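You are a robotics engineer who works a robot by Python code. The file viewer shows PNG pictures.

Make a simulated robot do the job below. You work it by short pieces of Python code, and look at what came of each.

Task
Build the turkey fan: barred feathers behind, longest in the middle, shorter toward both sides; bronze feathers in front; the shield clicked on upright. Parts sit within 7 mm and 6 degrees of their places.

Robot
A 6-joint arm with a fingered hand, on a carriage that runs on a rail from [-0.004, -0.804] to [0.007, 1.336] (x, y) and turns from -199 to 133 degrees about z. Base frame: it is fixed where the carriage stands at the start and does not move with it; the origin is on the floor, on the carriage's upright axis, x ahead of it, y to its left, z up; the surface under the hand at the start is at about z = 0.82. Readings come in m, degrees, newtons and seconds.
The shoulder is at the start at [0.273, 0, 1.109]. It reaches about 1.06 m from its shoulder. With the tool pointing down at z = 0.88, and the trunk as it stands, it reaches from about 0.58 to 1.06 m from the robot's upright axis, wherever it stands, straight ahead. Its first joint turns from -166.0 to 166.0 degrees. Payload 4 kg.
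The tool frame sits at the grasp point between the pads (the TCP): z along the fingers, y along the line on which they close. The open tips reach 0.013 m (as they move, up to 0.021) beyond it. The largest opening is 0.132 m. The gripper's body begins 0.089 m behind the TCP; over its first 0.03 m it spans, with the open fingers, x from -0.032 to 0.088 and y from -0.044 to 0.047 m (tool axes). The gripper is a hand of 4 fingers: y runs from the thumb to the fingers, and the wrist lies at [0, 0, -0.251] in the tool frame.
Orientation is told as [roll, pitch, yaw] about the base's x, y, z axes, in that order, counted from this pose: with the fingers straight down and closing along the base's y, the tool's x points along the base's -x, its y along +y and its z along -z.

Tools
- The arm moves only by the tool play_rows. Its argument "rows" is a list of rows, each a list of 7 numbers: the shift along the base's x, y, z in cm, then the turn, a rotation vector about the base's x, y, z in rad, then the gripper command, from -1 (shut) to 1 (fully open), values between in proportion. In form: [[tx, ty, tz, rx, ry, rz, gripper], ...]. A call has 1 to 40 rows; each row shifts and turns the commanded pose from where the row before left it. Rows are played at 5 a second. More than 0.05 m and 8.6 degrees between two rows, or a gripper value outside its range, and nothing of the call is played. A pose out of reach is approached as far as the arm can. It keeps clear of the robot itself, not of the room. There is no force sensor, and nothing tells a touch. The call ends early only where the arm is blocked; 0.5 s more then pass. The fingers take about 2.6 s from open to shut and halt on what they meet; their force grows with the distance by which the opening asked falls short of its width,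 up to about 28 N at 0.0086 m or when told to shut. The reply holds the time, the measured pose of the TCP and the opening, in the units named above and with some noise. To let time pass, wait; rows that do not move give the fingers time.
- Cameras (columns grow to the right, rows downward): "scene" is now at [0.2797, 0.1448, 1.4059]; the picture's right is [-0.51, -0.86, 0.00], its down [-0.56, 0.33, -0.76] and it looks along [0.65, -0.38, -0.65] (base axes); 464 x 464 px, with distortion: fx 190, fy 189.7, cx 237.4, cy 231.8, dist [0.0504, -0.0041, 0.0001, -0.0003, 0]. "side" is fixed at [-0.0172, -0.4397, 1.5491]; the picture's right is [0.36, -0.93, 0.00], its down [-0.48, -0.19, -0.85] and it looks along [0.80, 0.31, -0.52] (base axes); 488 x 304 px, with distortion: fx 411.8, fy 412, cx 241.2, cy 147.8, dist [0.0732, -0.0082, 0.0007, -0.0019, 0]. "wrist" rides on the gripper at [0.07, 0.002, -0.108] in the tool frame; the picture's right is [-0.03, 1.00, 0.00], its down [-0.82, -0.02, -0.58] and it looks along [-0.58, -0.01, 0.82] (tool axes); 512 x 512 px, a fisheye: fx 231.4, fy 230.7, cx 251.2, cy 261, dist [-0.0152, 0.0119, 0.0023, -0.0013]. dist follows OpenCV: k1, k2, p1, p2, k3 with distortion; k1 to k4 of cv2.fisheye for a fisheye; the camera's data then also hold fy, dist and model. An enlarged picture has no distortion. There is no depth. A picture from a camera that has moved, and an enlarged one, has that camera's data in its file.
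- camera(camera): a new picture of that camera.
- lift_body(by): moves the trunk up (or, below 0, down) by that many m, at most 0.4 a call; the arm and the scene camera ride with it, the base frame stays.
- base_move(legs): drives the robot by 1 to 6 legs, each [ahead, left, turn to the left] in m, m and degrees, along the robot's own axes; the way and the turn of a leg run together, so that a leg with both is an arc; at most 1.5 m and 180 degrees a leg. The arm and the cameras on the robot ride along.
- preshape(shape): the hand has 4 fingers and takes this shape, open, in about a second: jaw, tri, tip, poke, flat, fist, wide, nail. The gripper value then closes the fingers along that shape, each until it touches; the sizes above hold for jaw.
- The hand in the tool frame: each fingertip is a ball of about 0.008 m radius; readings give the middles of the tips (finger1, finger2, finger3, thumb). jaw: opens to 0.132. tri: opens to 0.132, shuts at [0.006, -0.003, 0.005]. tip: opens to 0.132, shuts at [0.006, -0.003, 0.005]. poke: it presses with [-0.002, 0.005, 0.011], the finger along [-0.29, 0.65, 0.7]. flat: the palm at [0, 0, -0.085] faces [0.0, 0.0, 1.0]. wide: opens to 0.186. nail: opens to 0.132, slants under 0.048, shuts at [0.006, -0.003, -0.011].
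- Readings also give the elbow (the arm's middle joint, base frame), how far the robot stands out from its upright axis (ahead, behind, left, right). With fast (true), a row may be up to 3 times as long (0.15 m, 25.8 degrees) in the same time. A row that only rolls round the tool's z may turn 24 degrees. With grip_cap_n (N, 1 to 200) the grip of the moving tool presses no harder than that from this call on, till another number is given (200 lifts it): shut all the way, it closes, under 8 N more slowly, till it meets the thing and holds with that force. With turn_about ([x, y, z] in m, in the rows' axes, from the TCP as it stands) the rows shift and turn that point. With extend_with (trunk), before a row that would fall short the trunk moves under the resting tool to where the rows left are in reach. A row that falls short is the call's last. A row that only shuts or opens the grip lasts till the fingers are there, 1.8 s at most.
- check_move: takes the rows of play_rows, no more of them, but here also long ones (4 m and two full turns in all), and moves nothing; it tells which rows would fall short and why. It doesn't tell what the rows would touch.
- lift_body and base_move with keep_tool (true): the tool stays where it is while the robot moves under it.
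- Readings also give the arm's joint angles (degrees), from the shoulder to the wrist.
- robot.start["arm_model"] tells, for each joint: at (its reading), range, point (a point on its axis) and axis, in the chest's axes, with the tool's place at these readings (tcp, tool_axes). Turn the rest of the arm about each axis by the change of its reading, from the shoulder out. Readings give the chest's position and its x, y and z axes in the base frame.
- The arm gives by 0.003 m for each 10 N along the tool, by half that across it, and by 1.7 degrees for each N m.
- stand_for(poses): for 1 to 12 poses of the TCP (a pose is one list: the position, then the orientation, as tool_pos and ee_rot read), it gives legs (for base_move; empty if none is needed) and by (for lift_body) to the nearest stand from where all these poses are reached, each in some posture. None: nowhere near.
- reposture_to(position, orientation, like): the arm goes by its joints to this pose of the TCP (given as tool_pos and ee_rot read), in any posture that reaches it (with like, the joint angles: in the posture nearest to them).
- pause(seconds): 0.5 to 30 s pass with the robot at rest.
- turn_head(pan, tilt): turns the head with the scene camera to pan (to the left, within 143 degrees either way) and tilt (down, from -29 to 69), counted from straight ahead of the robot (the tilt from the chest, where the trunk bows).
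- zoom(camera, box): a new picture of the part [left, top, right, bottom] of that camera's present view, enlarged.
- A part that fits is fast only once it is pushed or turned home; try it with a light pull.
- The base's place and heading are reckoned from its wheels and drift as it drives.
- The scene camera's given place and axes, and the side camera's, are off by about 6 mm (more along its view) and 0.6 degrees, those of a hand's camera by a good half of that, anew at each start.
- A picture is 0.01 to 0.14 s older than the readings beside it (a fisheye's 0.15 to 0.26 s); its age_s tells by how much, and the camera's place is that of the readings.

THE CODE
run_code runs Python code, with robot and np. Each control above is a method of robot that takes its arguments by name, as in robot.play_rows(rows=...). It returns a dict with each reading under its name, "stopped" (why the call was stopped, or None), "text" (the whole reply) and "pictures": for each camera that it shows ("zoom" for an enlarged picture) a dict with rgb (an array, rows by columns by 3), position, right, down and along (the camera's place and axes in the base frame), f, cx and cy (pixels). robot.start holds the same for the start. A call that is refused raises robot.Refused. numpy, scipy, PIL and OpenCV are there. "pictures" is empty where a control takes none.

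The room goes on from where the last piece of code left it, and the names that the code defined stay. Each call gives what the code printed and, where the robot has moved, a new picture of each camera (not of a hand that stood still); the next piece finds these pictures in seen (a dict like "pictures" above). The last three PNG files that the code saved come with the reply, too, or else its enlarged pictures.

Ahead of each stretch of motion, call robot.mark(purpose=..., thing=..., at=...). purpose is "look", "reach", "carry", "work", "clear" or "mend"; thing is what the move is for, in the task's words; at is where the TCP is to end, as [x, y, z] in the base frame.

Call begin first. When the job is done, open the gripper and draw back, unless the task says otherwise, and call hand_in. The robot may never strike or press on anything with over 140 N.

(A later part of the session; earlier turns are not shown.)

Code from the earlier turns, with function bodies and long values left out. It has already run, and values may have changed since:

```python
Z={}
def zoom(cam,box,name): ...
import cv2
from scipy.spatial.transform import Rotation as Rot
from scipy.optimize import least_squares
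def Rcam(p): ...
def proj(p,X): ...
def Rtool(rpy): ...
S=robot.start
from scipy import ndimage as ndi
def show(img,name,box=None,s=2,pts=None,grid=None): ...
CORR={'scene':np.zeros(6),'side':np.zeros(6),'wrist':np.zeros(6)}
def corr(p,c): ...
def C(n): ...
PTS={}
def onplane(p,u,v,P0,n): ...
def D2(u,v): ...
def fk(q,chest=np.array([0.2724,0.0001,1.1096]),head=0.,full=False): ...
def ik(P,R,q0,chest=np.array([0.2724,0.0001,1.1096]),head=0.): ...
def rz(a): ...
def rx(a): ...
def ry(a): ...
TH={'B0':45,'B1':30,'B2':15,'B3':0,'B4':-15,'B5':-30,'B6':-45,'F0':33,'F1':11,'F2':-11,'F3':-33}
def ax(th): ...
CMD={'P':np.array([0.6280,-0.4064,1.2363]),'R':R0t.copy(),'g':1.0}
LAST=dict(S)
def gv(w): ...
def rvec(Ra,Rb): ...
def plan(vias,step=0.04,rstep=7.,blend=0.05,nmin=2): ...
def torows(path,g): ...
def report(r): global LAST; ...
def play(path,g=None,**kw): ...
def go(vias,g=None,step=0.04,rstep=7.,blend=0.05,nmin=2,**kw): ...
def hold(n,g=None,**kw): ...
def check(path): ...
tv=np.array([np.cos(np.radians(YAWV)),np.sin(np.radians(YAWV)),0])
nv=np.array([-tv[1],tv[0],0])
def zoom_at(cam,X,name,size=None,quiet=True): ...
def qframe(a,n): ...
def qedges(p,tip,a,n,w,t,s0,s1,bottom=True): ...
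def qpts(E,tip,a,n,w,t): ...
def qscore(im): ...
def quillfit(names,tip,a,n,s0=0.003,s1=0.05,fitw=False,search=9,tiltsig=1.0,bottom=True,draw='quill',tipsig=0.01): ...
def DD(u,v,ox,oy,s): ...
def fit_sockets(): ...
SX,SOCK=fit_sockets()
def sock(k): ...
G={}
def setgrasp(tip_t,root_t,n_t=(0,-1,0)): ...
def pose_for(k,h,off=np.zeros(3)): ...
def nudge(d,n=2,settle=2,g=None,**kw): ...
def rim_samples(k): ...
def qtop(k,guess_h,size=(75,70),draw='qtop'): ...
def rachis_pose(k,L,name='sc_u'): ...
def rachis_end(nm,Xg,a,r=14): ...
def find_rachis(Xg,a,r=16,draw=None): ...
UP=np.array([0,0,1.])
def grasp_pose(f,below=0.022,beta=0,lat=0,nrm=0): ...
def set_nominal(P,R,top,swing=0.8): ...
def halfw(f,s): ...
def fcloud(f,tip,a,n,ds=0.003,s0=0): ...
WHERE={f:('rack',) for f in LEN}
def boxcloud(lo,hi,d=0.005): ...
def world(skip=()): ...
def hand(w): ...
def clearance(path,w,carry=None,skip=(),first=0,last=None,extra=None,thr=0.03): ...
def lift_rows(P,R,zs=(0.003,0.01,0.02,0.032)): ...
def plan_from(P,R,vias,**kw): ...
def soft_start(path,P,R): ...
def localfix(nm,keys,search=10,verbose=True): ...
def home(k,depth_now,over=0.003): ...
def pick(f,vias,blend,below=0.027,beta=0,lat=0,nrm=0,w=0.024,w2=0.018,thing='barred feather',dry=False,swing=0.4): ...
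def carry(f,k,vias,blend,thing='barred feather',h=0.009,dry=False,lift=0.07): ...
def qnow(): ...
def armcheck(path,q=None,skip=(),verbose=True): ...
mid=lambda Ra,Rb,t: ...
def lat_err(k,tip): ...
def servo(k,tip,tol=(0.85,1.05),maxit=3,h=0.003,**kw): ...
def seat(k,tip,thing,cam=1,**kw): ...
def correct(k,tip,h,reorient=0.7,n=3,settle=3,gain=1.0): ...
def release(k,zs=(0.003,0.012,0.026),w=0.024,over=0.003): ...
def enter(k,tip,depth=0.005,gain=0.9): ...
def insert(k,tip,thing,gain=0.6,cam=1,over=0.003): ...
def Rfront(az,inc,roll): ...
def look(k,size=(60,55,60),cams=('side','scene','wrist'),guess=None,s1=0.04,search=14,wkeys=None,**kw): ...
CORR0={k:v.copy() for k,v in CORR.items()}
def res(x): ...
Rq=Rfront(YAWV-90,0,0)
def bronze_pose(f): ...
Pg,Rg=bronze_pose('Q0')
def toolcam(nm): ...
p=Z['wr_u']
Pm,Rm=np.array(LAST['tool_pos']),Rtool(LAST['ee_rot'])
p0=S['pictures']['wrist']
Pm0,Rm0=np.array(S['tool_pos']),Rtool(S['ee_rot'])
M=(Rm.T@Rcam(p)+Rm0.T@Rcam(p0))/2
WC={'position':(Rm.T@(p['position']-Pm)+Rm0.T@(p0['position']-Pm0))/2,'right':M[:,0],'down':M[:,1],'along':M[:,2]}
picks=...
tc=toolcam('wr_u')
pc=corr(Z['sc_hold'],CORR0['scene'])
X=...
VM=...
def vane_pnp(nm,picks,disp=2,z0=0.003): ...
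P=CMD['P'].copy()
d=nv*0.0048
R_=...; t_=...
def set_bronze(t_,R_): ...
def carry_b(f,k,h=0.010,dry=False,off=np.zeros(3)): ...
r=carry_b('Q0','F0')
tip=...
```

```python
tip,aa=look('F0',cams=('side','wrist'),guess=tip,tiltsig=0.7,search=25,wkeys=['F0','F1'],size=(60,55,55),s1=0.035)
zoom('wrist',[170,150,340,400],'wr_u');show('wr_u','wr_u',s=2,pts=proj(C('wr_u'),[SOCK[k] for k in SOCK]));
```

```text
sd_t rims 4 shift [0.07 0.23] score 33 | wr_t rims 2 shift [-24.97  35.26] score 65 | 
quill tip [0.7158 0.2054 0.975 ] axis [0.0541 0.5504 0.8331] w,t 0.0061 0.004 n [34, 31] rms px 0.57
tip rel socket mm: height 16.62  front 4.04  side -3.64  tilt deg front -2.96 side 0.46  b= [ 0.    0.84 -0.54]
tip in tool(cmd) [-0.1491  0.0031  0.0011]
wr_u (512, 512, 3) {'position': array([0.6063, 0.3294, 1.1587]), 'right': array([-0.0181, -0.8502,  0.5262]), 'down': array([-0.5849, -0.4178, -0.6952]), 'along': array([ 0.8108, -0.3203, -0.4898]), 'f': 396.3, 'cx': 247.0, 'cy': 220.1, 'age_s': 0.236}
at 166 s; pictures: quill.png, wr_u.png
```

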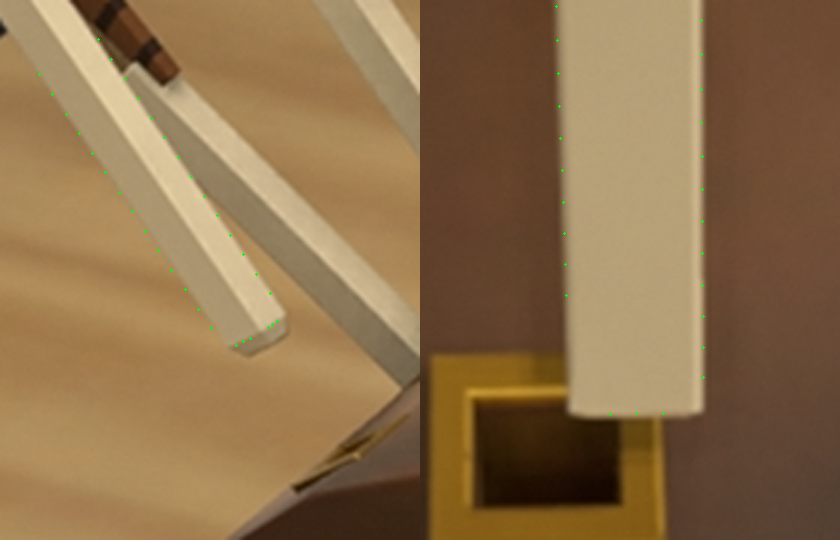

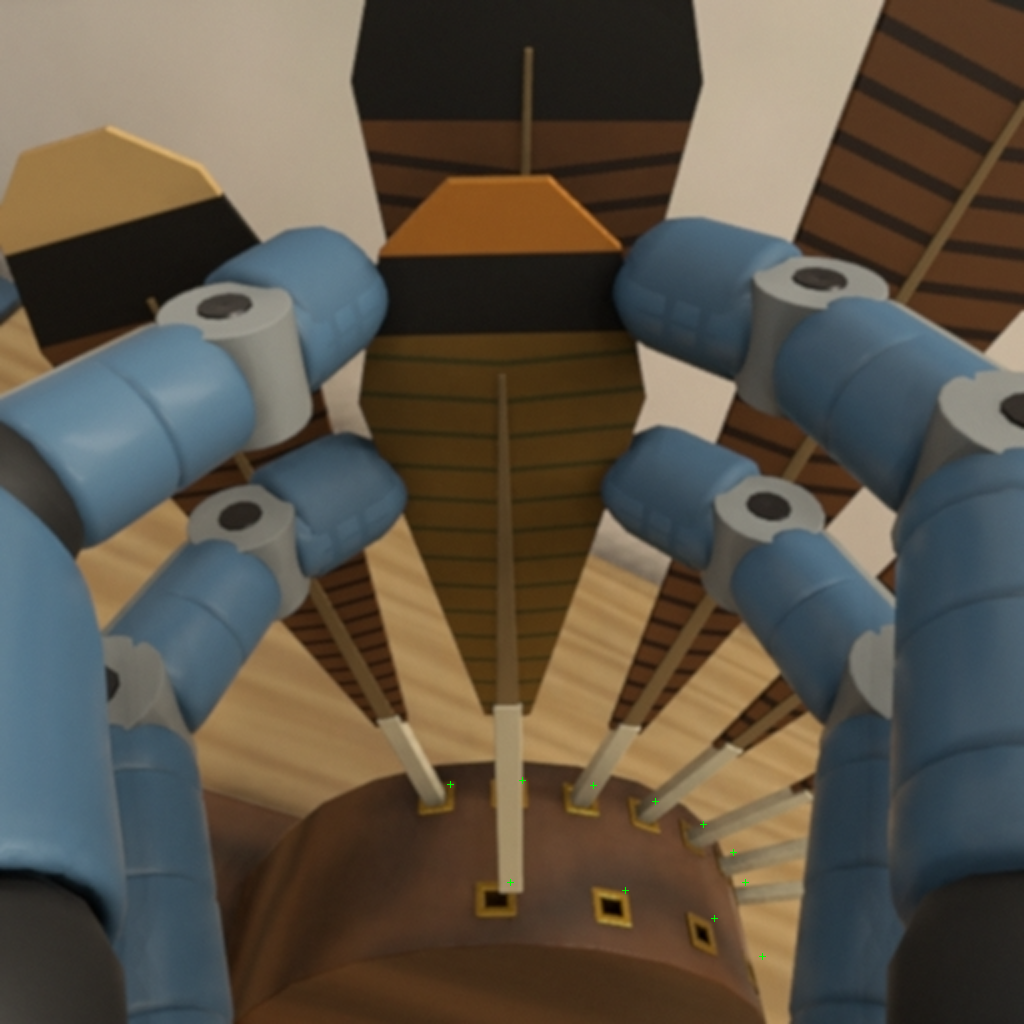

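```python
VM['pL']=np.array([-0.1595,-0.0029]);VM['pR']=np.array([-0.1595,0.0029])
t_,R_=vane_pnp('wr_u',dict(tL=(447,180),tR=(552,178),sL=(380,257),sR=(623,252),wL=(360,403),wR=(646,397),vL=(485,714),vR=(532,713),qL=(494,707),qR=(521,706),re=(502,374)))
tc=toolcam('wr_u');print('tip ray on the vane plane',onplane(tc,*D2(510.5,891),t_+R_@[0,0,0.0013],R_[:,2]))
def campnp(nm,ob,sig=(0.005,0.5)):
    p=C(nm);X=np.array([o[0] for o in ob]);uv=np.array([o[1] for o in ob]);sg=np.array([o[2] for o in ob])[:,None]
    f=lambda x:np.concatenate([((proj(corr(p,x),X)-uv)/sg).ravel(),x[:3]/sig[0],x[3:]/np.radians(sig[1])])
    s=least_squares(f,np.zeros(6),x_scale=1e-3);R=Rcam(p)
    print('camera off by mm',(R@s.x[:3]*1000).round(1),'deg',np.degrees(R@s.x[3:]).round(2),'rms %.2f'%np.sqrt((s.fun**2).mean()));return corr(p,s.x)
ob=[(SOCK['F0'],D2(496,899.5),.5),(SOCK['F1'],D2(612,907),.5),(SOCK['F2'],D2(702,933),.5),(SOCK['B0'],D2(436,800),1),(SOCK['B2'],D2(582,800),1),(SOCK['B3'],D2(645,815),1)]
pc=campnp('wr_u',ob,sig=(0.005,2))
zoom_at('side',tip+aa*0.075,'sd_u',size=85)
Rtrue=Rcam(pc)@Rcam(tc).T;Ptrue=pc['position']-Rtrue@tc['position'];print('hand',Ptrue-CMD['P'],np.degrees(rvec(CMD['R'],Rtrue)))
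mp=np.array([Ptrue+Rtrue@(t_+R_@[*v,0]) for v in VM.values()])
show('sd_u','sd_u',s=2,pts=proj(C('sd_u'),mp));print('axis',Rtrue@R_[:,0],'tip',Ptrue+Rtrue@(t_+R_@[-.1595,0,.0013]))
```

```text
vane in tool: shaft end mm [4.4 0.1 2.8] rot deg [0.3 0.1 0.3] rms 0.38
tip ray on the vane plane [-0.164  -0.001   0.0044]
camera off by mm [ 2.8 -1.7  2.8] deg [-0.1  -0.41 -0.19] rms 0.38
hand [-0.     -0.0014  0.0055] [-0.09   -0.3854 -0.3875]
axis [0.0044 0.544  0.8391] tip [0.7194 0.2038 0.9735]
at 166 s; pictures: sd_u.png
```

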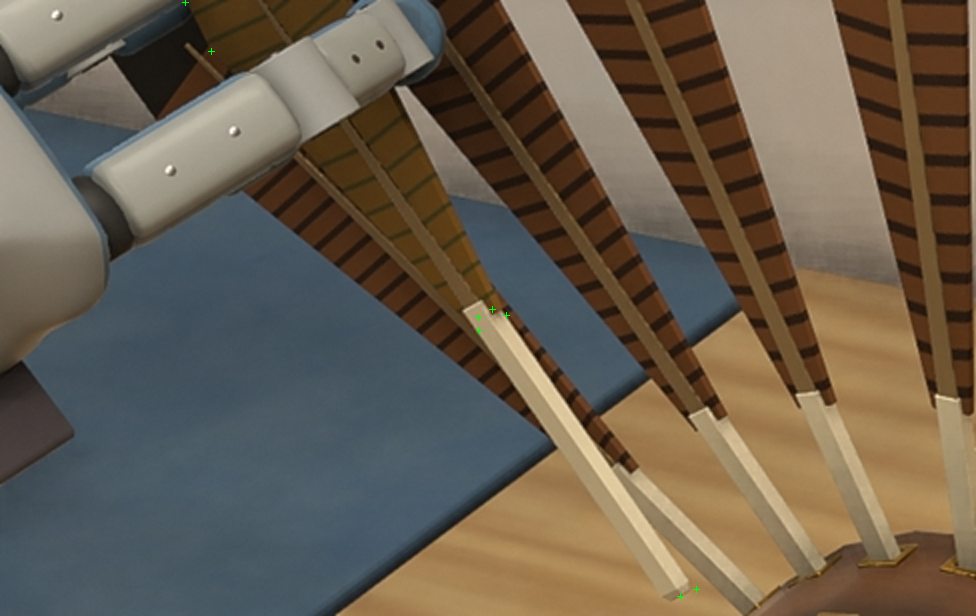

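```python
set_bronze(t_,R_)
LK=dict(cams=('side','wrist'),wkeys=['F0','F1'],size=(60,55,55),s1=0.02)
tip,aa=look('F0',guess=tip,tiltsig=0.15,search=20,draw=None,**LK)
F_=G['F'].copy()
def correct_b(k,tip,h,gain=0.9,n=3,settle=3):
    P,R=CMD['P'].copy(),CMD['R'].copy();c,a,nn=sock(k);h=min(h,(tip-c)@a-0.0002)
    G['tip']=R.T@(tip-P);d=c+a*h-tip;lat=gain*(d-a*(d@a))
    path=[(P+a*(d@a)*(i+1)/n+lat*min(1,1.5*(i+1)/n),R) for i in range(n)]
    return play(path+[path[-1]]*settle)
correct_b('F0',tip,0.005,n=4)
tip,aa=look('F0',tiltsig=0.15,search=20,**LK)
```

```text
tip in tool [-0.1556 -0.0008  0.0044]
sd_t rims 4 shift [0.07 0.22] score 32 | wr_t rims 2 shift [-24.96  35.24] score 69 | 
quill tip [0.7166 0.2055 0.9751] axis [0.0102 0.5491 0.8357] w,t 0.0061 0.004 n [34, 28] rms px 0.49
tip rel socket mm: height 16.70  front 3.26  side -3.60  tilt deg front -0.45 side 0.31  b= [ 0.    0.84 -0.54]
tip in tool(cmd) [-0.149   0.0031  0.0019]
t=167.8 stop None pos [0.7175, 0.2848, 1.0886] err mm [-1.5 -1.2  2.1] rot err [ 0.   0.  -0.4] w 0.0349 q [54.7, 30.0, 0.0, 143.3, 126.4, 86.0, -117.9]
sd_t rims 4 shift [0.08 0.23] score 32 | wr_t rims 1 shift [-20.26  27.61] score 49 | 
quill tip [0.72   0.2007 0.9628] axis [0.0327 0.5479 0.8359] w,t 0.006 0.004 n [34, 31] rms px 0.44
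tip rel socket mm: height 3.80  front -0.14  side -0.96  tilt deg front -1.74 side 0.25  b= [ 0.    0.84 -0.54]
tip in tool(cmd) [-0.1502  0.0037  0.0024]
at 168 s; pictures: scene, wrist, side, quill.png
```

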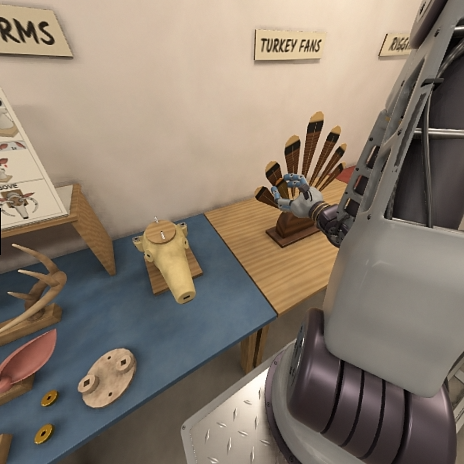

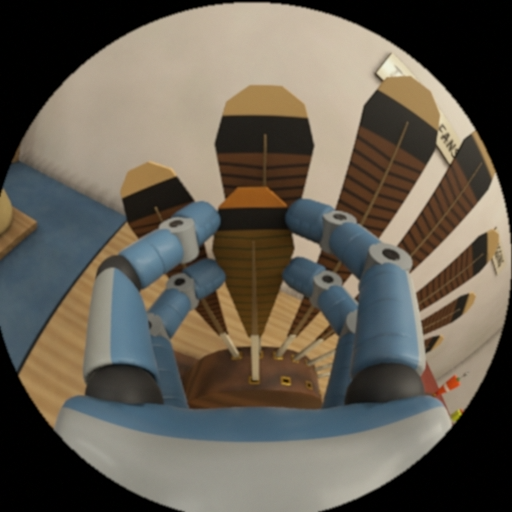

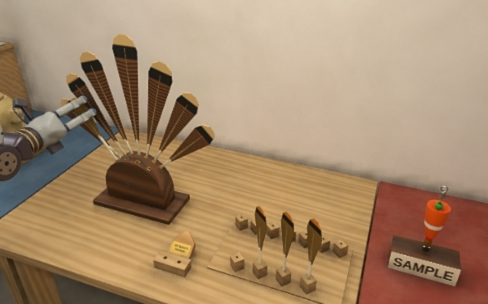

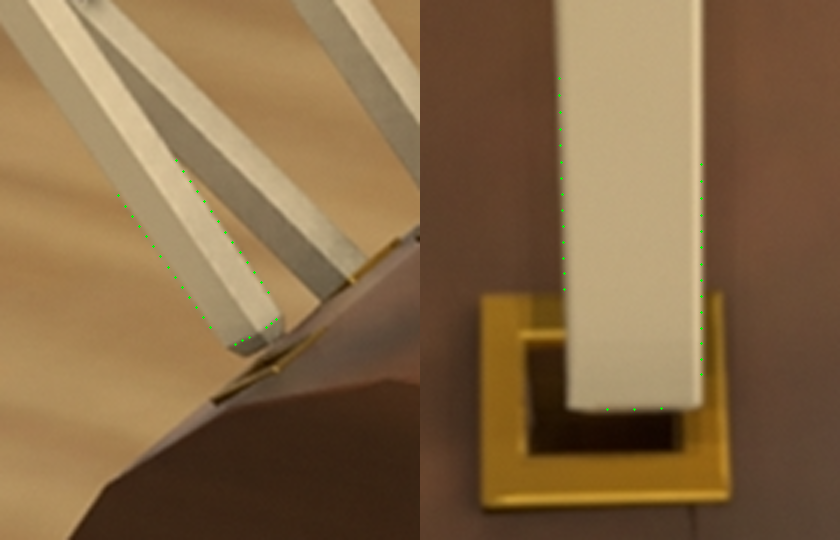

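```python
c,a,n=sock('F0');b=np.cross(n,a)
nudge(b*0.0011-a*0.0012,n=1,settle=3)
LK['size']=(60,55,75)
tip,aa=look('F0',guess=c+a*0.0026,tiltsig=0.05,search=20,**LK)
```

```text
t=168.7 stop None pos [0.7189, 0.2851, 1.0866] err mm [-0.1 -1.2  1.7] rot err [ 0.   0.  -0.4] w 0.0349 q [54.7, 30.2, 0.0, 143.3, 126.4, 86.1, -118.0]
sd_t rims 4 shift [0.08 0.21] score 32 | wr_t rims 2 shift [-14.25  16.05] score 55 | 
quill tip [0.7202 0.2006 0.9619] axis [0.0066 0.5428 0.8398] w,t 0.006 0.004 n [34, 28] rms px 0.48
tip rel socket mm: height 2.99  front -0.36  side -0.50  tilt deg front -0.24 side -0.12  b= [ 0.    0.84 -0.54]
tip in tool(cmd) [-0.1498  0.0043  0.0026]
at 169 s; pictures: scene, wrist, side, quill.png
```

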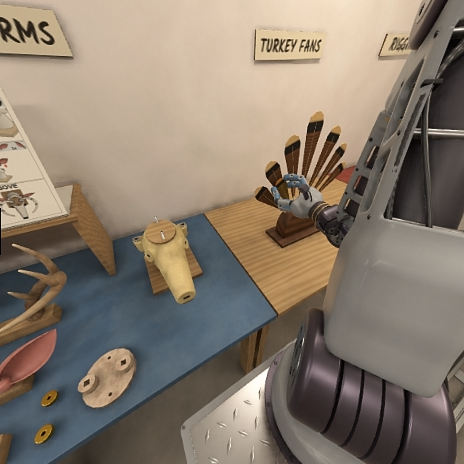

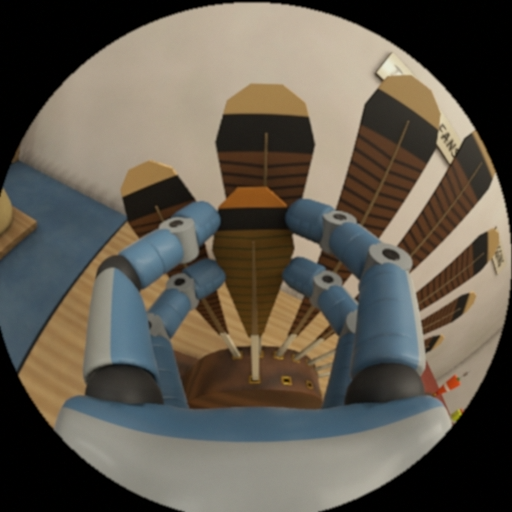

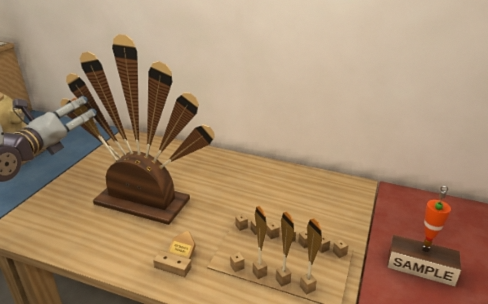

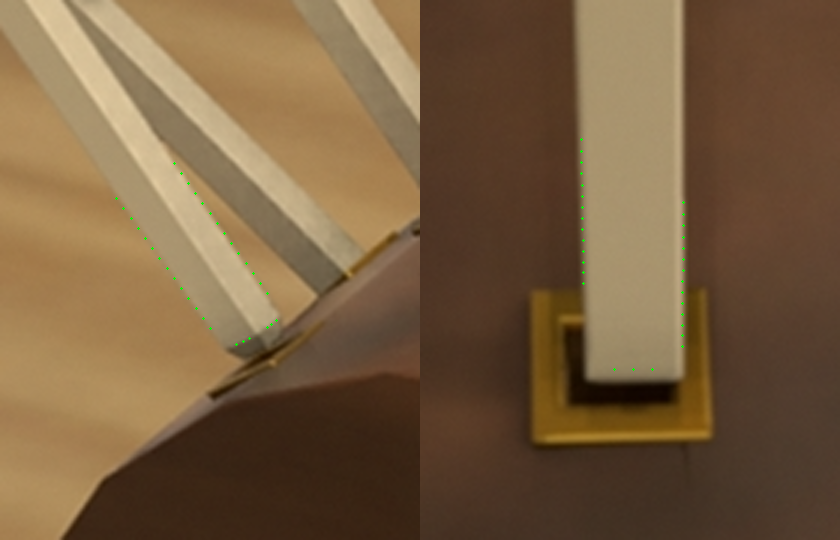

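```python
tip=c+a*0.003-b*0.0008+n*0.0001
ok=insert('F0',tip,'bronze feather',gain=0.9,over=0.002);print(ok)
```

```text
t=170.3 stop None pos [0.7182, 0.2822, 1.0804] err mm [-0.8 -0.3  2.6] rot err [-0.1  0.  -0.4] w 0.0348 q [55.0, 31.6, 0.0, 142.9, 126.2, 86.7, -118.8]
[[0.0184, 0.0253, 0.0049], [-0.0187, 0.0251, 0.0056], [-0.0182, -0.0249, 0.0047], [0.0189, -0.0248, 0.0042]]
quill top over mouth (scene, side) mm [74.4 73.3] -> depth [3.6 4.7]
t=172.5 stop None pos [0.7179, 0.2657, 1.0535] err mm [-1.1  0.1  1.8] rot err [-0.1  -0.11  0.03] w 0.0352 q [56.6, 36.5, 0.0, 140.1, 124.5, 88.2, -120.5]
[[0.0184, 0.0253, 0.0049], [-0.0187, 0.0251, 0.0056], [-0.0182, -0.0249, 0.0047], [0.0189, -0.0248, 0.0042]]
quill top over mouth (scene, side) mm [46.9 45. ] -> depth [31.1 33. ]
True
at 172 s; pictures: scene, wrist, side, qtop.png
```

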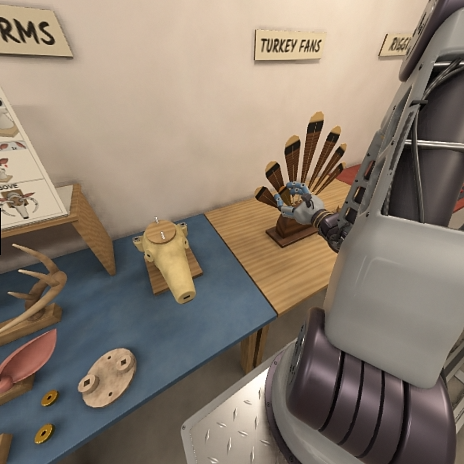

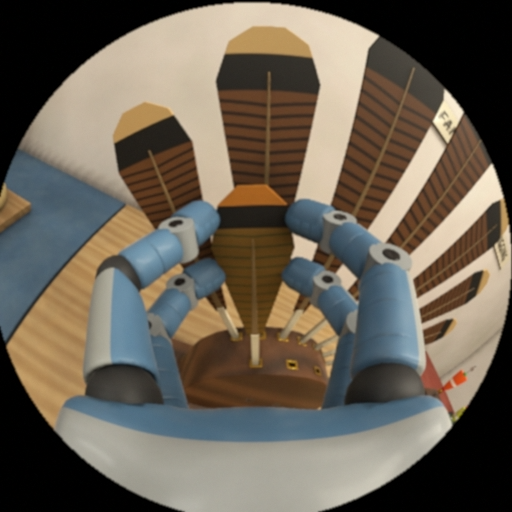

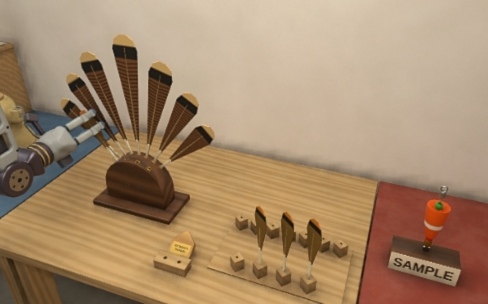

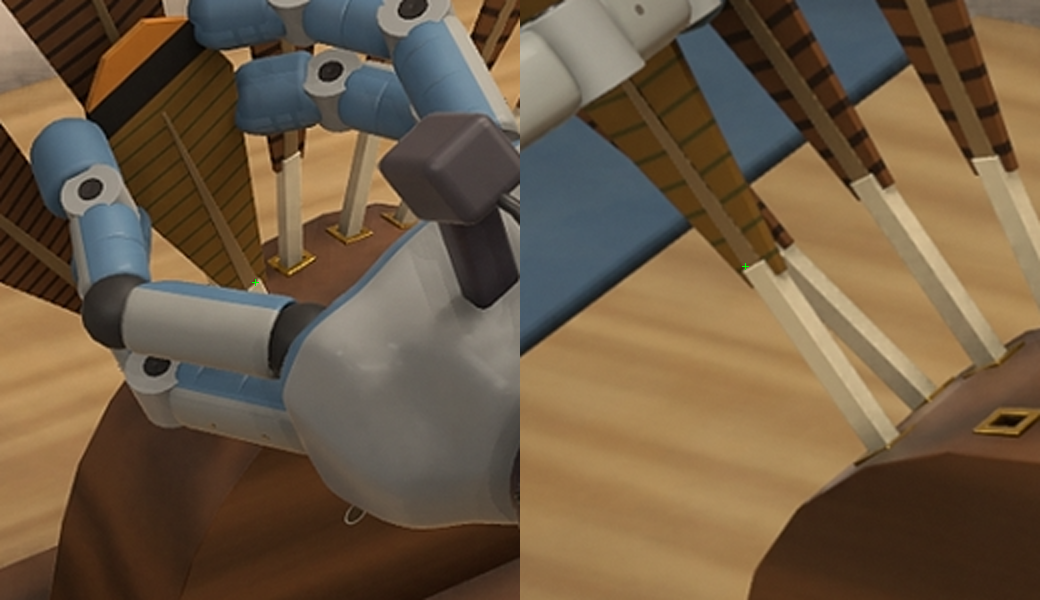

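```python
def vane_auto(nm='wr_u',t0=(0.0043,0,0.003),draw='vane'):
    tc=toolcam(nm);im=cv2.GaussianBlur(Z[nm]['rgb'].astype(np.float32),(0,0),0.7)
    seg=[('tL','tR',8,.15,.85),('tL','sL',6,.15,.85),('tR','sR',6,.15,.85),('sL','sR',10,.2,.8),('bL','bR',10,.2,.8),('bL','wL',4,.5,.9),('wL','vL',4,.02,.1),('wL','vL',8,.5,.95),('wR','vR',8,.6,.95),('qL','qR',3,.25,.75)]
    A=[];B=[]
    for a,b,m,f0,f1 in seg:
        pa,pb=np.array([*VM[a],0.]),np.array([*VM[b],0.])
        if a=='qL': pa[2]=pb[2]=-.0008
        if a=='tL' and b=='tR': pa[2]=pb[2]=0.0025
        for f in np.linspace(f0,f1,m): A.append(pa+(pb-pa)*f);B.append(pa+(pb-pa)*(f+.01))
    A,B=np.array(A),np.array(B)
    pr=lambda x,M:proj(tc,M@Rot.from_rotvec(x[3:]).as_matrix().T+x[:3])
    samp=lambda q:np.stack([ndi.map_coordinates(im[...,c],q.T[::-1],order=1,mode='nearest') for c in range(3)],1)
    def nrm(x):
        d=pr(x,B)-pr(x,A);d/=np.linalg.norm(d,axis=1)[:,None];return np.stack([d[:,1],-d[:,0]],1)
    x=np.array([*t0,0,0,0.]);N=nrm(x);best=(-1,)
    for dz in np.arange(-.008,.0081,.002):
        for dx in np.arange(-.007,.0071,.0005):
            for dy in np.arange(-.004,.0041,.0005):
                y=x+[dx,dy,dz,0,0,0];q=pr(y,A);v=np.minimum(np.linalg.norm(samp(q+N*2)-samp(q-N*2),axis=1),50).mean()
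                if v>best[0]: best=(v,y)
    x=best[1]
    for it in range(4):
        q=pr(x,A);N=nrm(x);ss=np.arange(-3,3.01,.25);Gd=np.array([np.linalg.norm(samp(q+N*(s+.7))-samp(q+N*(s-.7)),axis=1) for s in ss]);j=Gd.argmax(0);ok=(Gd.max(0)>10)&(j>0)&(j<len(ss)-1);tg=q+N*ss[j][:,None]
        s=least_squares(lambda x:np.concatenate([((pr(x,A)-tg)*N).sum(1)[ok]/.5,x[3:]/0.015]),x,loss='soft_l1',x_scale=[1e-3]*3+[1e-2]*3);x=s.x
    print('vane in tool: shaft end mm',(x[:3]*1000).round(1),'rot deg',np.degrees(x[3:]).round(1),'n',ok.sum(),'/',len(ok),'rms px %.2f'%(.5*np.sqrt((s.fun**2).mean())))
    if draw: show(nm,draw,s=1,pts=pr(x,A)[::2])
    return x[:3],Rot.from_rotvec(x[3:]).as_matrix()
print('test on the earlier picture');vane_auto(draw=None)
def release_b(k,w=0.052):
    P,R=CMD['P'].copy(),CMD['R'].copy();c,a,n=sock(k)
    play([(P+a*0.001,R)],gv(w));P=CMD['P'].copy()
    return play([(P,R)]+[(P+n*x,R) for x in(0.004,0.013,0.026)],gv(w))
def approach_b(f,vias,blend):
    Pg,Rg=bronze_pose(f);Pg=Pg+nv*0.0028-UP*0.004
    path=plan(vias+[(Pg+nv*0.075+UP*0.01,Rg),(Pg+nv*0.02,Rg)],blend=list(blend)+[0.04]);path+=[(Pg+nv*x,Rg) for x in(0.011,0.005,0.003,0.003,0.003,0.003)]
    o=clearance(path,0.054,thr=0.02);armcheck(path);rr=check(path)
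    if min([v[0] for v in o.values()]+[1])<0.003 or not rr['text'].startswith('every row'): print('not played');return None
    robot.mark(purpose='reach',thing='bronze feather',at=Pg.tolist())
    r=play(path,gv(0.054));zoom('wrist',[170,150,340,380],'wr_u');return vane_auto(t0=(0.0043,0,0.005))
robot.mark(purpose='clear',thing='bronze feather',at=(CMD['P']+n*0.04).tolist())
release_b('F0');WHERE['Q0']=('F0',)
R=CMD['R'];res_=approach_b('Q1',[(CMD['P']+n*0.022+[0,-0.01,0],R),(np.array([0.62,0.02,1.03]),mid(R,Rq,0.6))],[0.02,0.08])
```

```text
test on the earlier picture
vane in tool: shaft end mm [ 4.2 -0.5  3.5] rot deg [-0.1 -0.3  0. ] n 63 / 67 rms px 0.75
t=173.8 stop None pos [0.7211, 0.2651, 1.0533] err mm [ 2.1 -1.   0.7] rot err [ 0.   0.  -0.4] w 0.0518 q [56.4, 36.5, 0.0, 140.1, 124.8, 88.0, -120.4]
t=175.1 stop None pos [0.6931, 0.2662, 1.0543] err mm [ 0.1 -0.   1.7] rot err [ 0.   0.  -0.4] w 0.0518 q [60.1, 35.9, 0.0, 142.2, 121.2, 89.0, -121.7]
rows 22 clearances mm {'hand-Q1': (np.float64(8.0), 18)}
arm clearance (np.float64(0.094), np.str_('block'), 18) wall 0.495 table 0.091 limit margin [82. 55.  5. 28. 25. 50.] max step [3. 3. 7. 2. 4. 5.]
every row is in reach
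fingertips at the last pose, as now bent (base frame): [[0.576, -0.264, 0.999], [0.577, -0.263, 0.963], [0.62, -0.213, 0.963], [0.621, -0.212, 1.001]]
t=179.5 stop None pos [0.5938, -0.2349, 0.9819] err mm [-1.  -0.3  1.7] rot err [ 0.21 -0.22 -0.1 ] w 0.0543 q [78.7, 62.9, 0.0, 82.1, 136.2, 63.2, -66.4]
wr_u (512, 512, 3) {'position': array([ 0.5107, -0.1658,  1.0506]), 'right': array([-0.6481, -0.761 , -0.0294]), 'down': array([-0.4241,  0.3928, -0.816 ]), 'along': array([ 0.6325, -0.5164, -0.5773]), 'f': 441.3, 'cx': 246.4, 'cy': 245.1, 'age_s': 0.226}
vane in tool: shaft end mm [ 3.3 -0.5  7.4] rot deg [ 0.5  1.5 -0.1] n 65 / 67 rms px 0.86
at 180 s; pictures: scene, wrist, side, wr_u.png, vane.png
```

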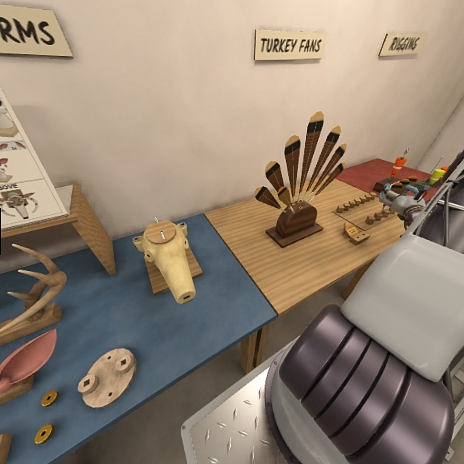

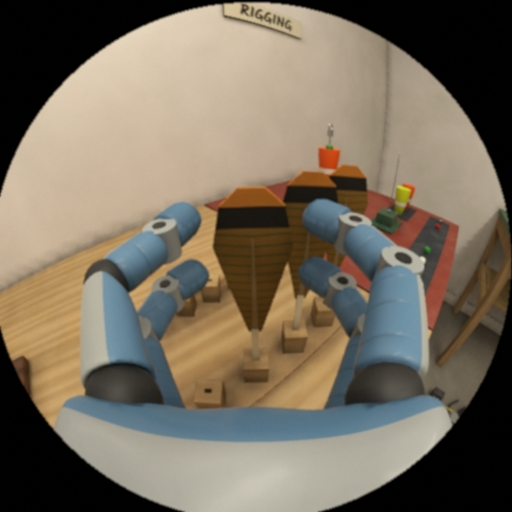

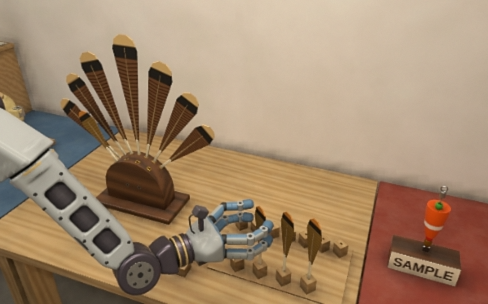

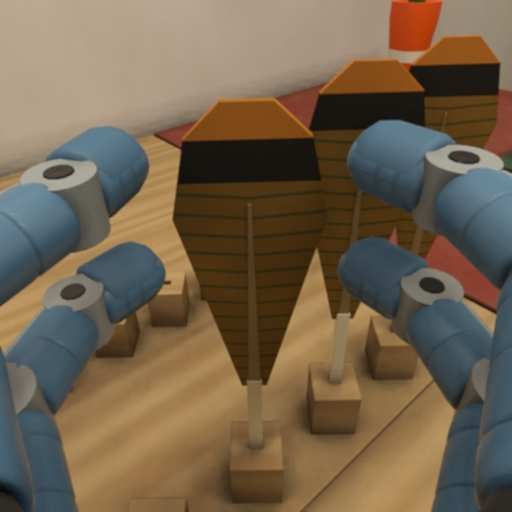

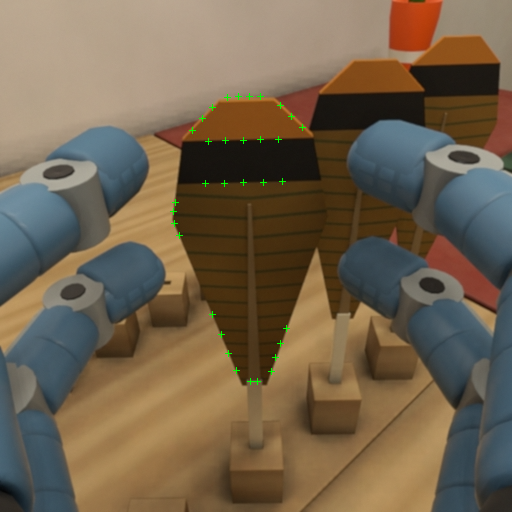

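```python
def grip_b(t_):
    P,R=CMD['P'].copy(),CMD['R'].copy();d=R@(t_-np.array([0.0043,-0.0004,0.0034]))
    if np.linalg.norm(d)>0.0007: play([(P+d*s,R) for s in(.5,1,1)],gv(0.050))
    r=hold(1,-1);r=hold(1,-1);print(r['fingertips'])
    zoom('wrist',[170,150,340,380],'wr_u');t_,R_=vane_auto()
    set_bronze(t_-[0,-0.0004,0.0006],R_);return r,t_
r,t_=grip_b(res_[0])
if 0.032<r['width']<0.038 and abs(t_[2]-0.0034)<0.0025:
    r=carry_b('Q1','F1',off=np.array([0.0015,0.001,-0.006]))
    LK=dict(wkeys=['F1','F2'],size=(60,50,75),s1=0.025)
    c,a,n=sock('F1');b=np.cross(n,a)
    if r: tip,aa=look('F1',guess=c+a*0.011,tiltsig=0.05,search=25,cams=('side','wrist'),**LK)
    zoom_at('scene',c+a*0.01,'sc_u',size=50);show('sc_u','sc_u',s=1,pts=proj(C('sc_u'),[c,tip]))
```

```text
t=180.3 stop None pos [0.5975, -0.2363, 0.9809] err mm [-0.4  0.9  1.7] rot err [ 0.07 -0.07  0.  ] w 0.0503 q [78.5, 63.2, 0.0, 81.5, 136.3, 62.9, -66.3]
t=181.6 stop None pos [0.5974, -0.2363, 0.9809] err mm [-0.5  0.9  1.7] rot err [ 0.13 -0.15 -0.1 ] w 0.0327 q [78.5, 63.2, 0.0, 81.5, 136.3, 62.9, -66.3]
t=182.2 stop None pos [0.5957, -0.2369, 0.9817] err mm [-2.2  0.3  2.5] rot err [ 0.17 -0.1  -0.1 ] w 0.0292 q [78.6, 63.1, 0.0, 81.7, 136.3, 62.9, -66.3]
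[[0.0181, 0.0214, 0.0044], [-0.0172, 0.0205, 0.0037], [-0.0181, -0.0221, 0.0042], [0.0187, -0.019, 0.0034]]
wr_u (512, 512, 3) {'position': array([ 0.5127, -0.168 ,  1.0499]), 'right': array([-0.6483, -0.7609, -0.0287]), 'down': array([-0.4257,  0.3934, -0.8149]), 'along': array([ 0.6313, -0.5161, -0.5789]), 'f': 441.3, 'cx': 246.4, 'cy': 245.1, 'age_s': 0.237}
vane in tool: shaft end mm [ 4.7 -0.6  9.3] rot deg [ 0.9  0.2 -0.1] n 55 / 67 rms px 0.58
tip in tool [-0.1553  0.0001  0.0107]
at 182 s; pictures: scene, wrist, side, wr_u.png, vane.png
```

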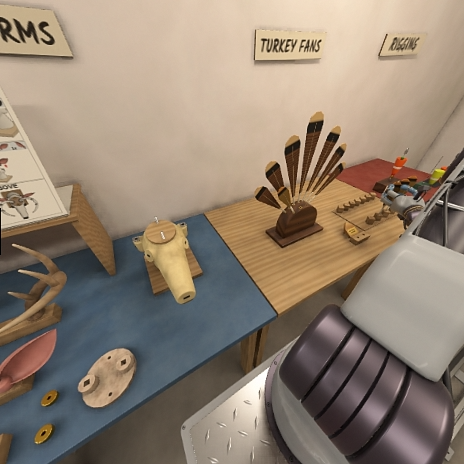

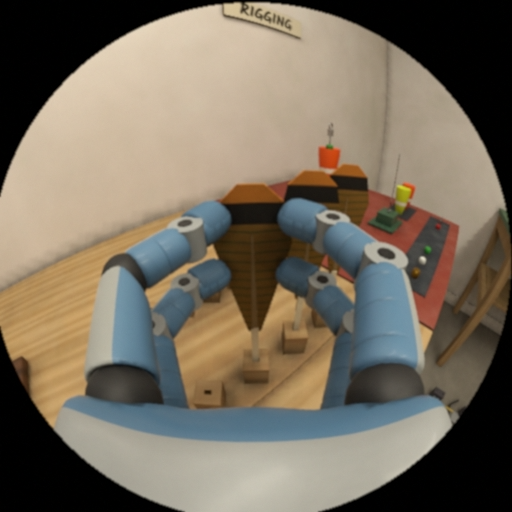

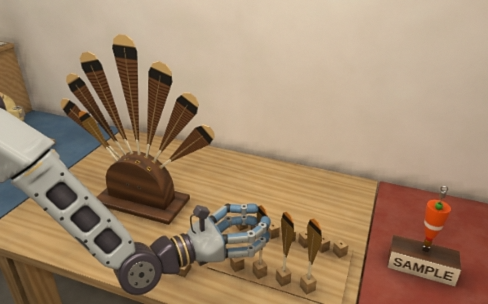

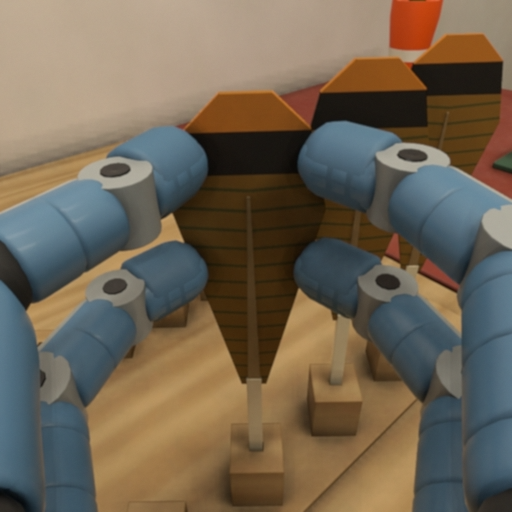

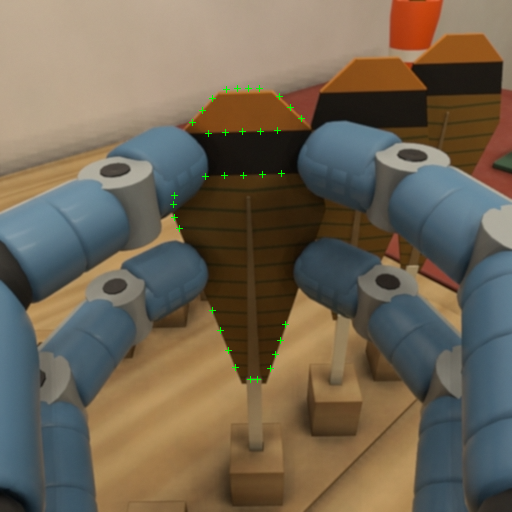

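```python
robot.mark(purpose='mend',thing='bronze feather',at=(CMD['P']-nv*0.003).tolist())
r=hold(1,gv(0.050))
P=CMD['P'].copy();d=-nv*0.003
r=play([(P+d*s,Rq) for s in(.5,1,1,1,1)],gv(0.050));print(r['fingertips'])
zoom('wrist',[170,150,340,380],'wr_u');t_,R_=vane_auto()
zoom_at('side',CMD['P'],'sd_u',size=60);show('sd_u','sd_u',s=2);
```

```text
t=183.5 stop None pos [0.5979, -0.2373, 0.9819] err mm [-0.  -0.1  2.7] rot err [ 0.13 -0.15 -0.1 ] w 0.0511 q [78.5, 63.3, 0.0, 81.4, 136.3, 62.9, -66.3]
t=184.6 stop None pos [0.5997, -0.2404, 0.9798] err mm [-0.5 -1.3  0.6] rot err [ 0.13 -0.15 -0.1 ] w 0.051 q [78.4, 63.6, 0.0, 80.6, 136.3, 62.5, -66.0]
[[0.0182, 0.0331, 0.005], [-0.0179, 0.0326, 0.0053], [-0.0185, -0.0329, 0.0053], [0.0193, -0.0333, 0.006]]
wr_u (512, 512, 3) {'position': array([ 0.5156, -0.1706,  1.0489]), 'right': array([-0.6481, -0.7609, -0.0294]), 'down': array([-0.4226,  0.3915, -0.8174]), 'along': array([ 0.6335, -0.5174, -0.5754]), 'f': 441.3, 'cx': 246.4, 'cy': 245.1, 'age_s': 0.214}
vane in tool: shaft end mm [ 5.6 -1.  -0.1] rot deg [1.  1.9 0.1] n 67 / 67 rms px 1.12
at 185 s; pictures: scene, wrist, side, wr_u.png, vane.png, sd_u.png
```

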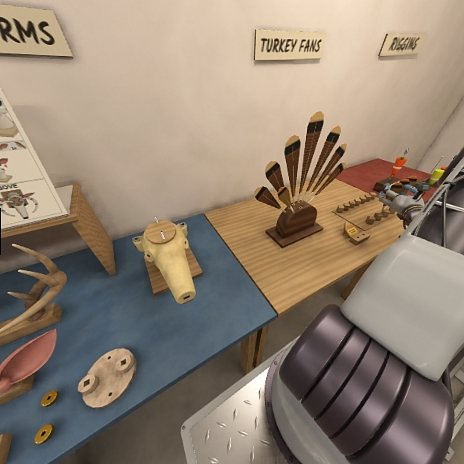

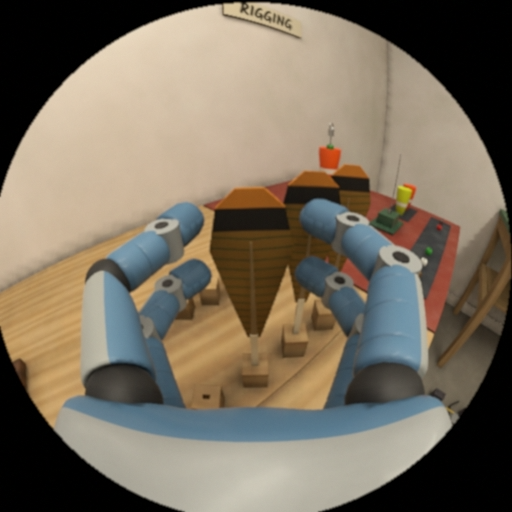

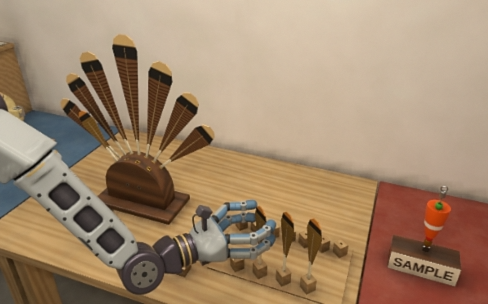

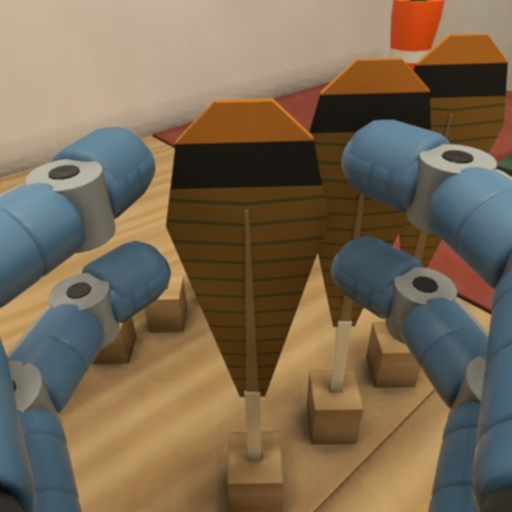

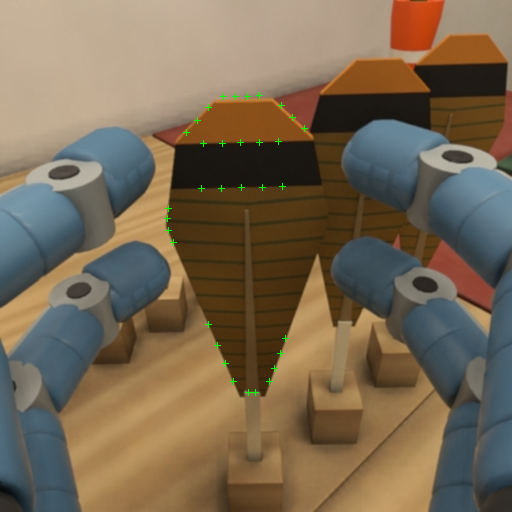

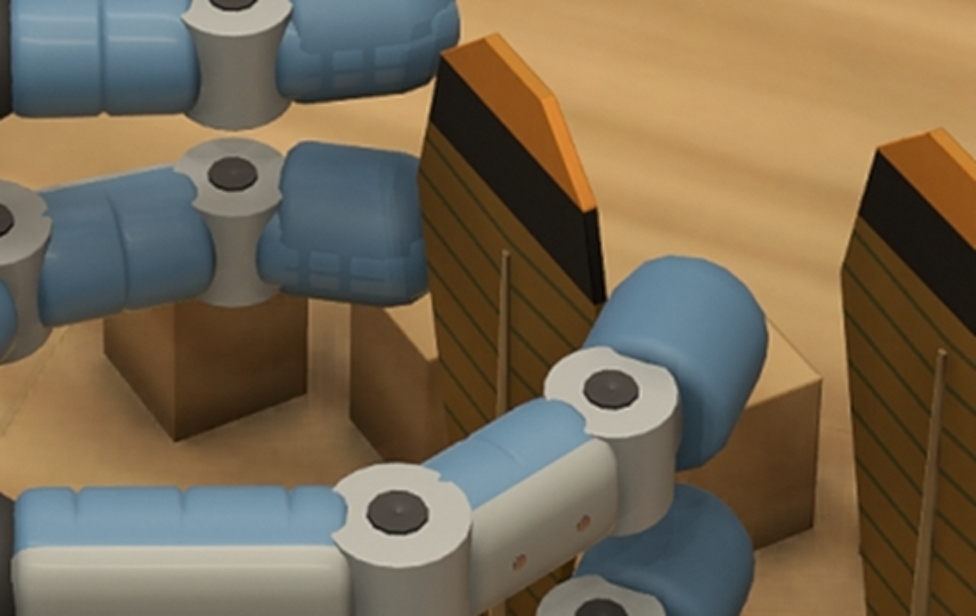

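```python
def grip_b(t_,zt=0.0014):
    P,R=CMD['P'].copy(),CMD['R'].copy();d=R@(t_-np.array([0.0046,-0.0004,zt]))
    if np.linalg.norm(d)>0.0007: play([(P+d*s,R) for s in(.5,1,1)],gv(0.050))
    r=hold(1,-1,grip_cap_n=6);r=hold(1,-1);print(r['fingertips'])
    zoom('wrist',[170,150,340,380],'wr_u');t_,R_=vane_auto()
    set_bronze(t_-[0,-0.0004,0.0006],R_);return r,t_
r,t_=grip_b(t_,zt=0.0012)
```

```text
t=185.3 stop None pos [0.5988, -0.239, 0.9818] err mm [-0.9 -1.2  1.6] rot err [ 0.2  -0.22 -0.  ] w 0.051 q [78.4, 63.3, 0.0, 81.1, 136.3, 62.6, -66.1]
t=186.6 stop None pos [0.5988, -0.239, 0.9818] err mm [-0.9 -1.2  1.6] rot err [ 0.14 -0.15 -0.  ] w 0.0364 q [78.4, 63.3, 0.0, 81.0, 136.3, 62.6, -66.1]
t=187.0 stop None pos [0.5988, -0.239, 0.9818] err mm [-0.9 -1.2  1.6] rot err [ 0.13 -0.15 -0.1 ] w 0.0356 q [78.4, 63.3, 0.0, 81.0, 136.3, 62.6, -66.1]
[[0.0179, 0.025, 0.0056], [-0.0177, 0.0247, 0.0049], [-0.0176, -0.0252, 0.0049], [0.0186, -0.0252, 0.0053]]
wr_u (512, 512, 3) {'position': array([ 0.5145, -0.1686,  1.0513]), 'right': array([-0.6489, -0.7603, -0.0293]), 'down': array([-0.4235,  0.3929, -0.8162]), 'along': array([ 0.6321, -0.5173, -0.5769]), 'f': 441.3, 'cx': 246.4, 'cy': 245.1, 'age_s': 0.224}
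vane in tool: shaft end mm [ 4.1 -0.2  1.1] rot deg [ 1.4  1.9 -0.1] n 67 / 67 rms px 1.05
tip in tool [-0.1558  0.0003  0.007 ]
at 187 s; pictures: scene, wrist, side, wr_u.png, vane.png
```

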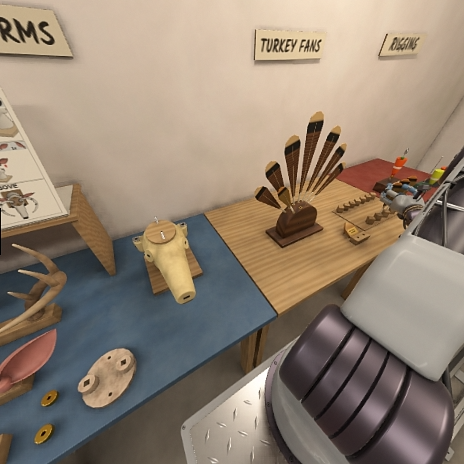

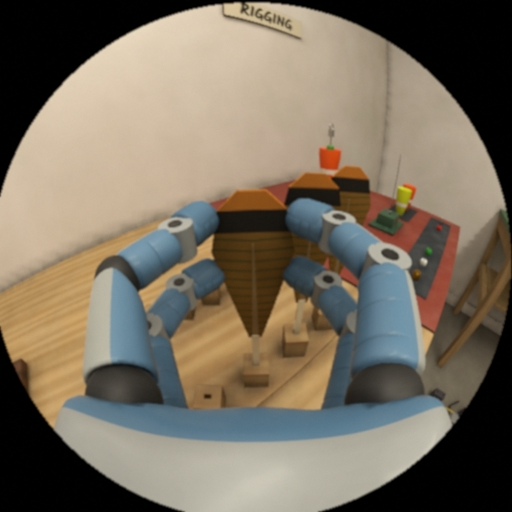

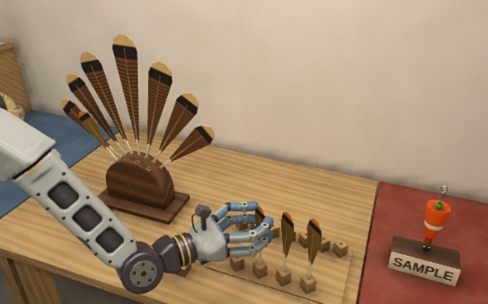

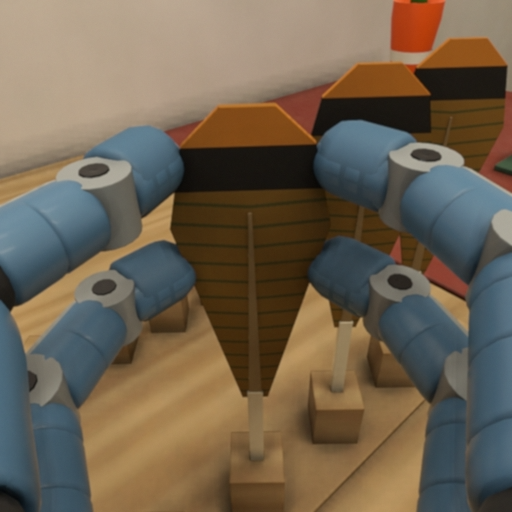

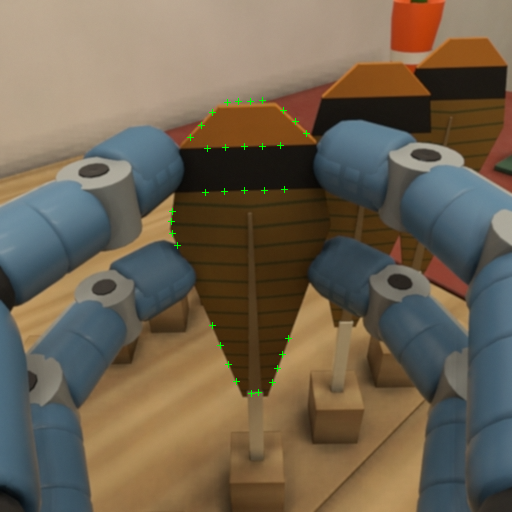

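```python
def refresh_b(half=True):
    zoom('wrist',[170,150,340,380],'wr_u');t_,R_=vane_auto(t0=(0.0043,0,0.002),draw=None);v=Rot.from_matrix(R_).as_rotvec();v[0]*=0.4;v[1]-=np.radians(0.1)
    set_bronze(t_-[0,-0.0004,0.0006],Rot.from_rotvec(v).as_matrix());return t_
refresh_b()
r=carry_b('Q1','F1',off=np.array([0.0015,0.001,-0.005]))
LK=dict(wkeys=['F1','F2'],size=(60,50,75),s1=0.025)
c,a,n=sock('F1');b=np.cross(n,a)
if r:
    refresh_b()
    tip,aa=look('F1',guess=c+a*0.012,tiltsig=0.05,search=25,cams=('side','wrist'),**LK)
    zoom_at('scene',c+a*0.01,'sc_u',size=50);show('sc_u','sc_u',s=1,pts=proj(C('sc_u'),[c,tip]))
```

```text
wr_u (512, 512, 3) {'position': array([ 0.5145, -0.1686,  1.0513]), 'right': array([-0.6489, -0.7603, -0.0293]), 'down': array([-0.4235,  0.3929, -0.8162]), 'along': array([ 0.6321, -0.5173, -0.5769]), 'f': 441.3, 'cx': 246.4, 'cy': 245.1, 'age_s': 0.224}
vane in tool: shaft end mm [ 4.1 -0.2  1.1] rot deg [ 1.4  1.8 -0.1] n 65 / 67 rms px 1.03
tip in tool [-0.1558  0.0004  0.0066]
rows 22 clearances mm {'part-base': (np.float64(5.9), 18), 'hand-R0': (np.float64(17.7), 18), 'hand-R2': (np.float64(18.6), 18)}
arm clearance (np.float64(0.096), np.str_('block'), 0) wall 0.457 table 0.095 limit margin [86. 55. 15. 28. 37. 90.] max step [2. 4. 5. 2. 2. 2.]
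every row is in reach
fingertips at the last pose, as now bent (base frame): [[0.724, 0.179, 1.153], [0.723, 0.172, 1.118], [0.724, 0.221, 1.109], [0.725, 0.228, 1.145]]
t=191.5 stop None pos [0.7228, 0.1989, 1.1294] err mm [ 3.4 -1.7 -0.4] rot err [ 0.02 -0.12  0.1 ] w 0.0356 q [61.3, 26.8, 0.0, 131.3, 117.5, 77.9, -81.6]
[[0.0179, 0.025, 0.0056], [-0.0177, 0.0247, 0.0049], [-0.0176, -0.0252, 0.0049], [0.0186, -0.0252, 0.0053]]
wr_u (512, 512, 3) {'position': array([0.6152, 0.2145, 1.2016]), 'right': array([-0.0148, -0.9863,  0.1645]), 'down': array([-0.601 , -0.1227, -0.7898]), 'along': array([ 0.7991, -0.1105, -0.5909]), 'f': 441.3, 'cx': 246.4, 'cy': 245.1, 'age_s': 0.21}
vane in tool: shaft end mm [ 4.1 -0.6  1.2] rot deg [ 0.2  1.6 -0.2] n 63 / 67 rms px 1.05
tip in tool [-0.1558  0.0003  0.0061]
sd_t rims 5 shift [-0.12  0.02] score 32 | wr_t rims 2 shift [-11.77  25.36] score 67 | 
quill tip [0.7233 0.1697 0.9813] axis [0.0057 0.1931 0.9812] w,t 0.0061 0.004 n [33, 31] rms px 0.73
tip rel socket mm: height 9.64  front -3.72  side 0.19  tilt deg front -0.28 side 0.13  b= [ 0.    0.98 -0.19]
tip in tool(cmd) [-0.1514  0.0021  0.0087]
at 192 s; pictures: scene, wrist, side, wr_u.png, quill.png, sc_u.png
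```

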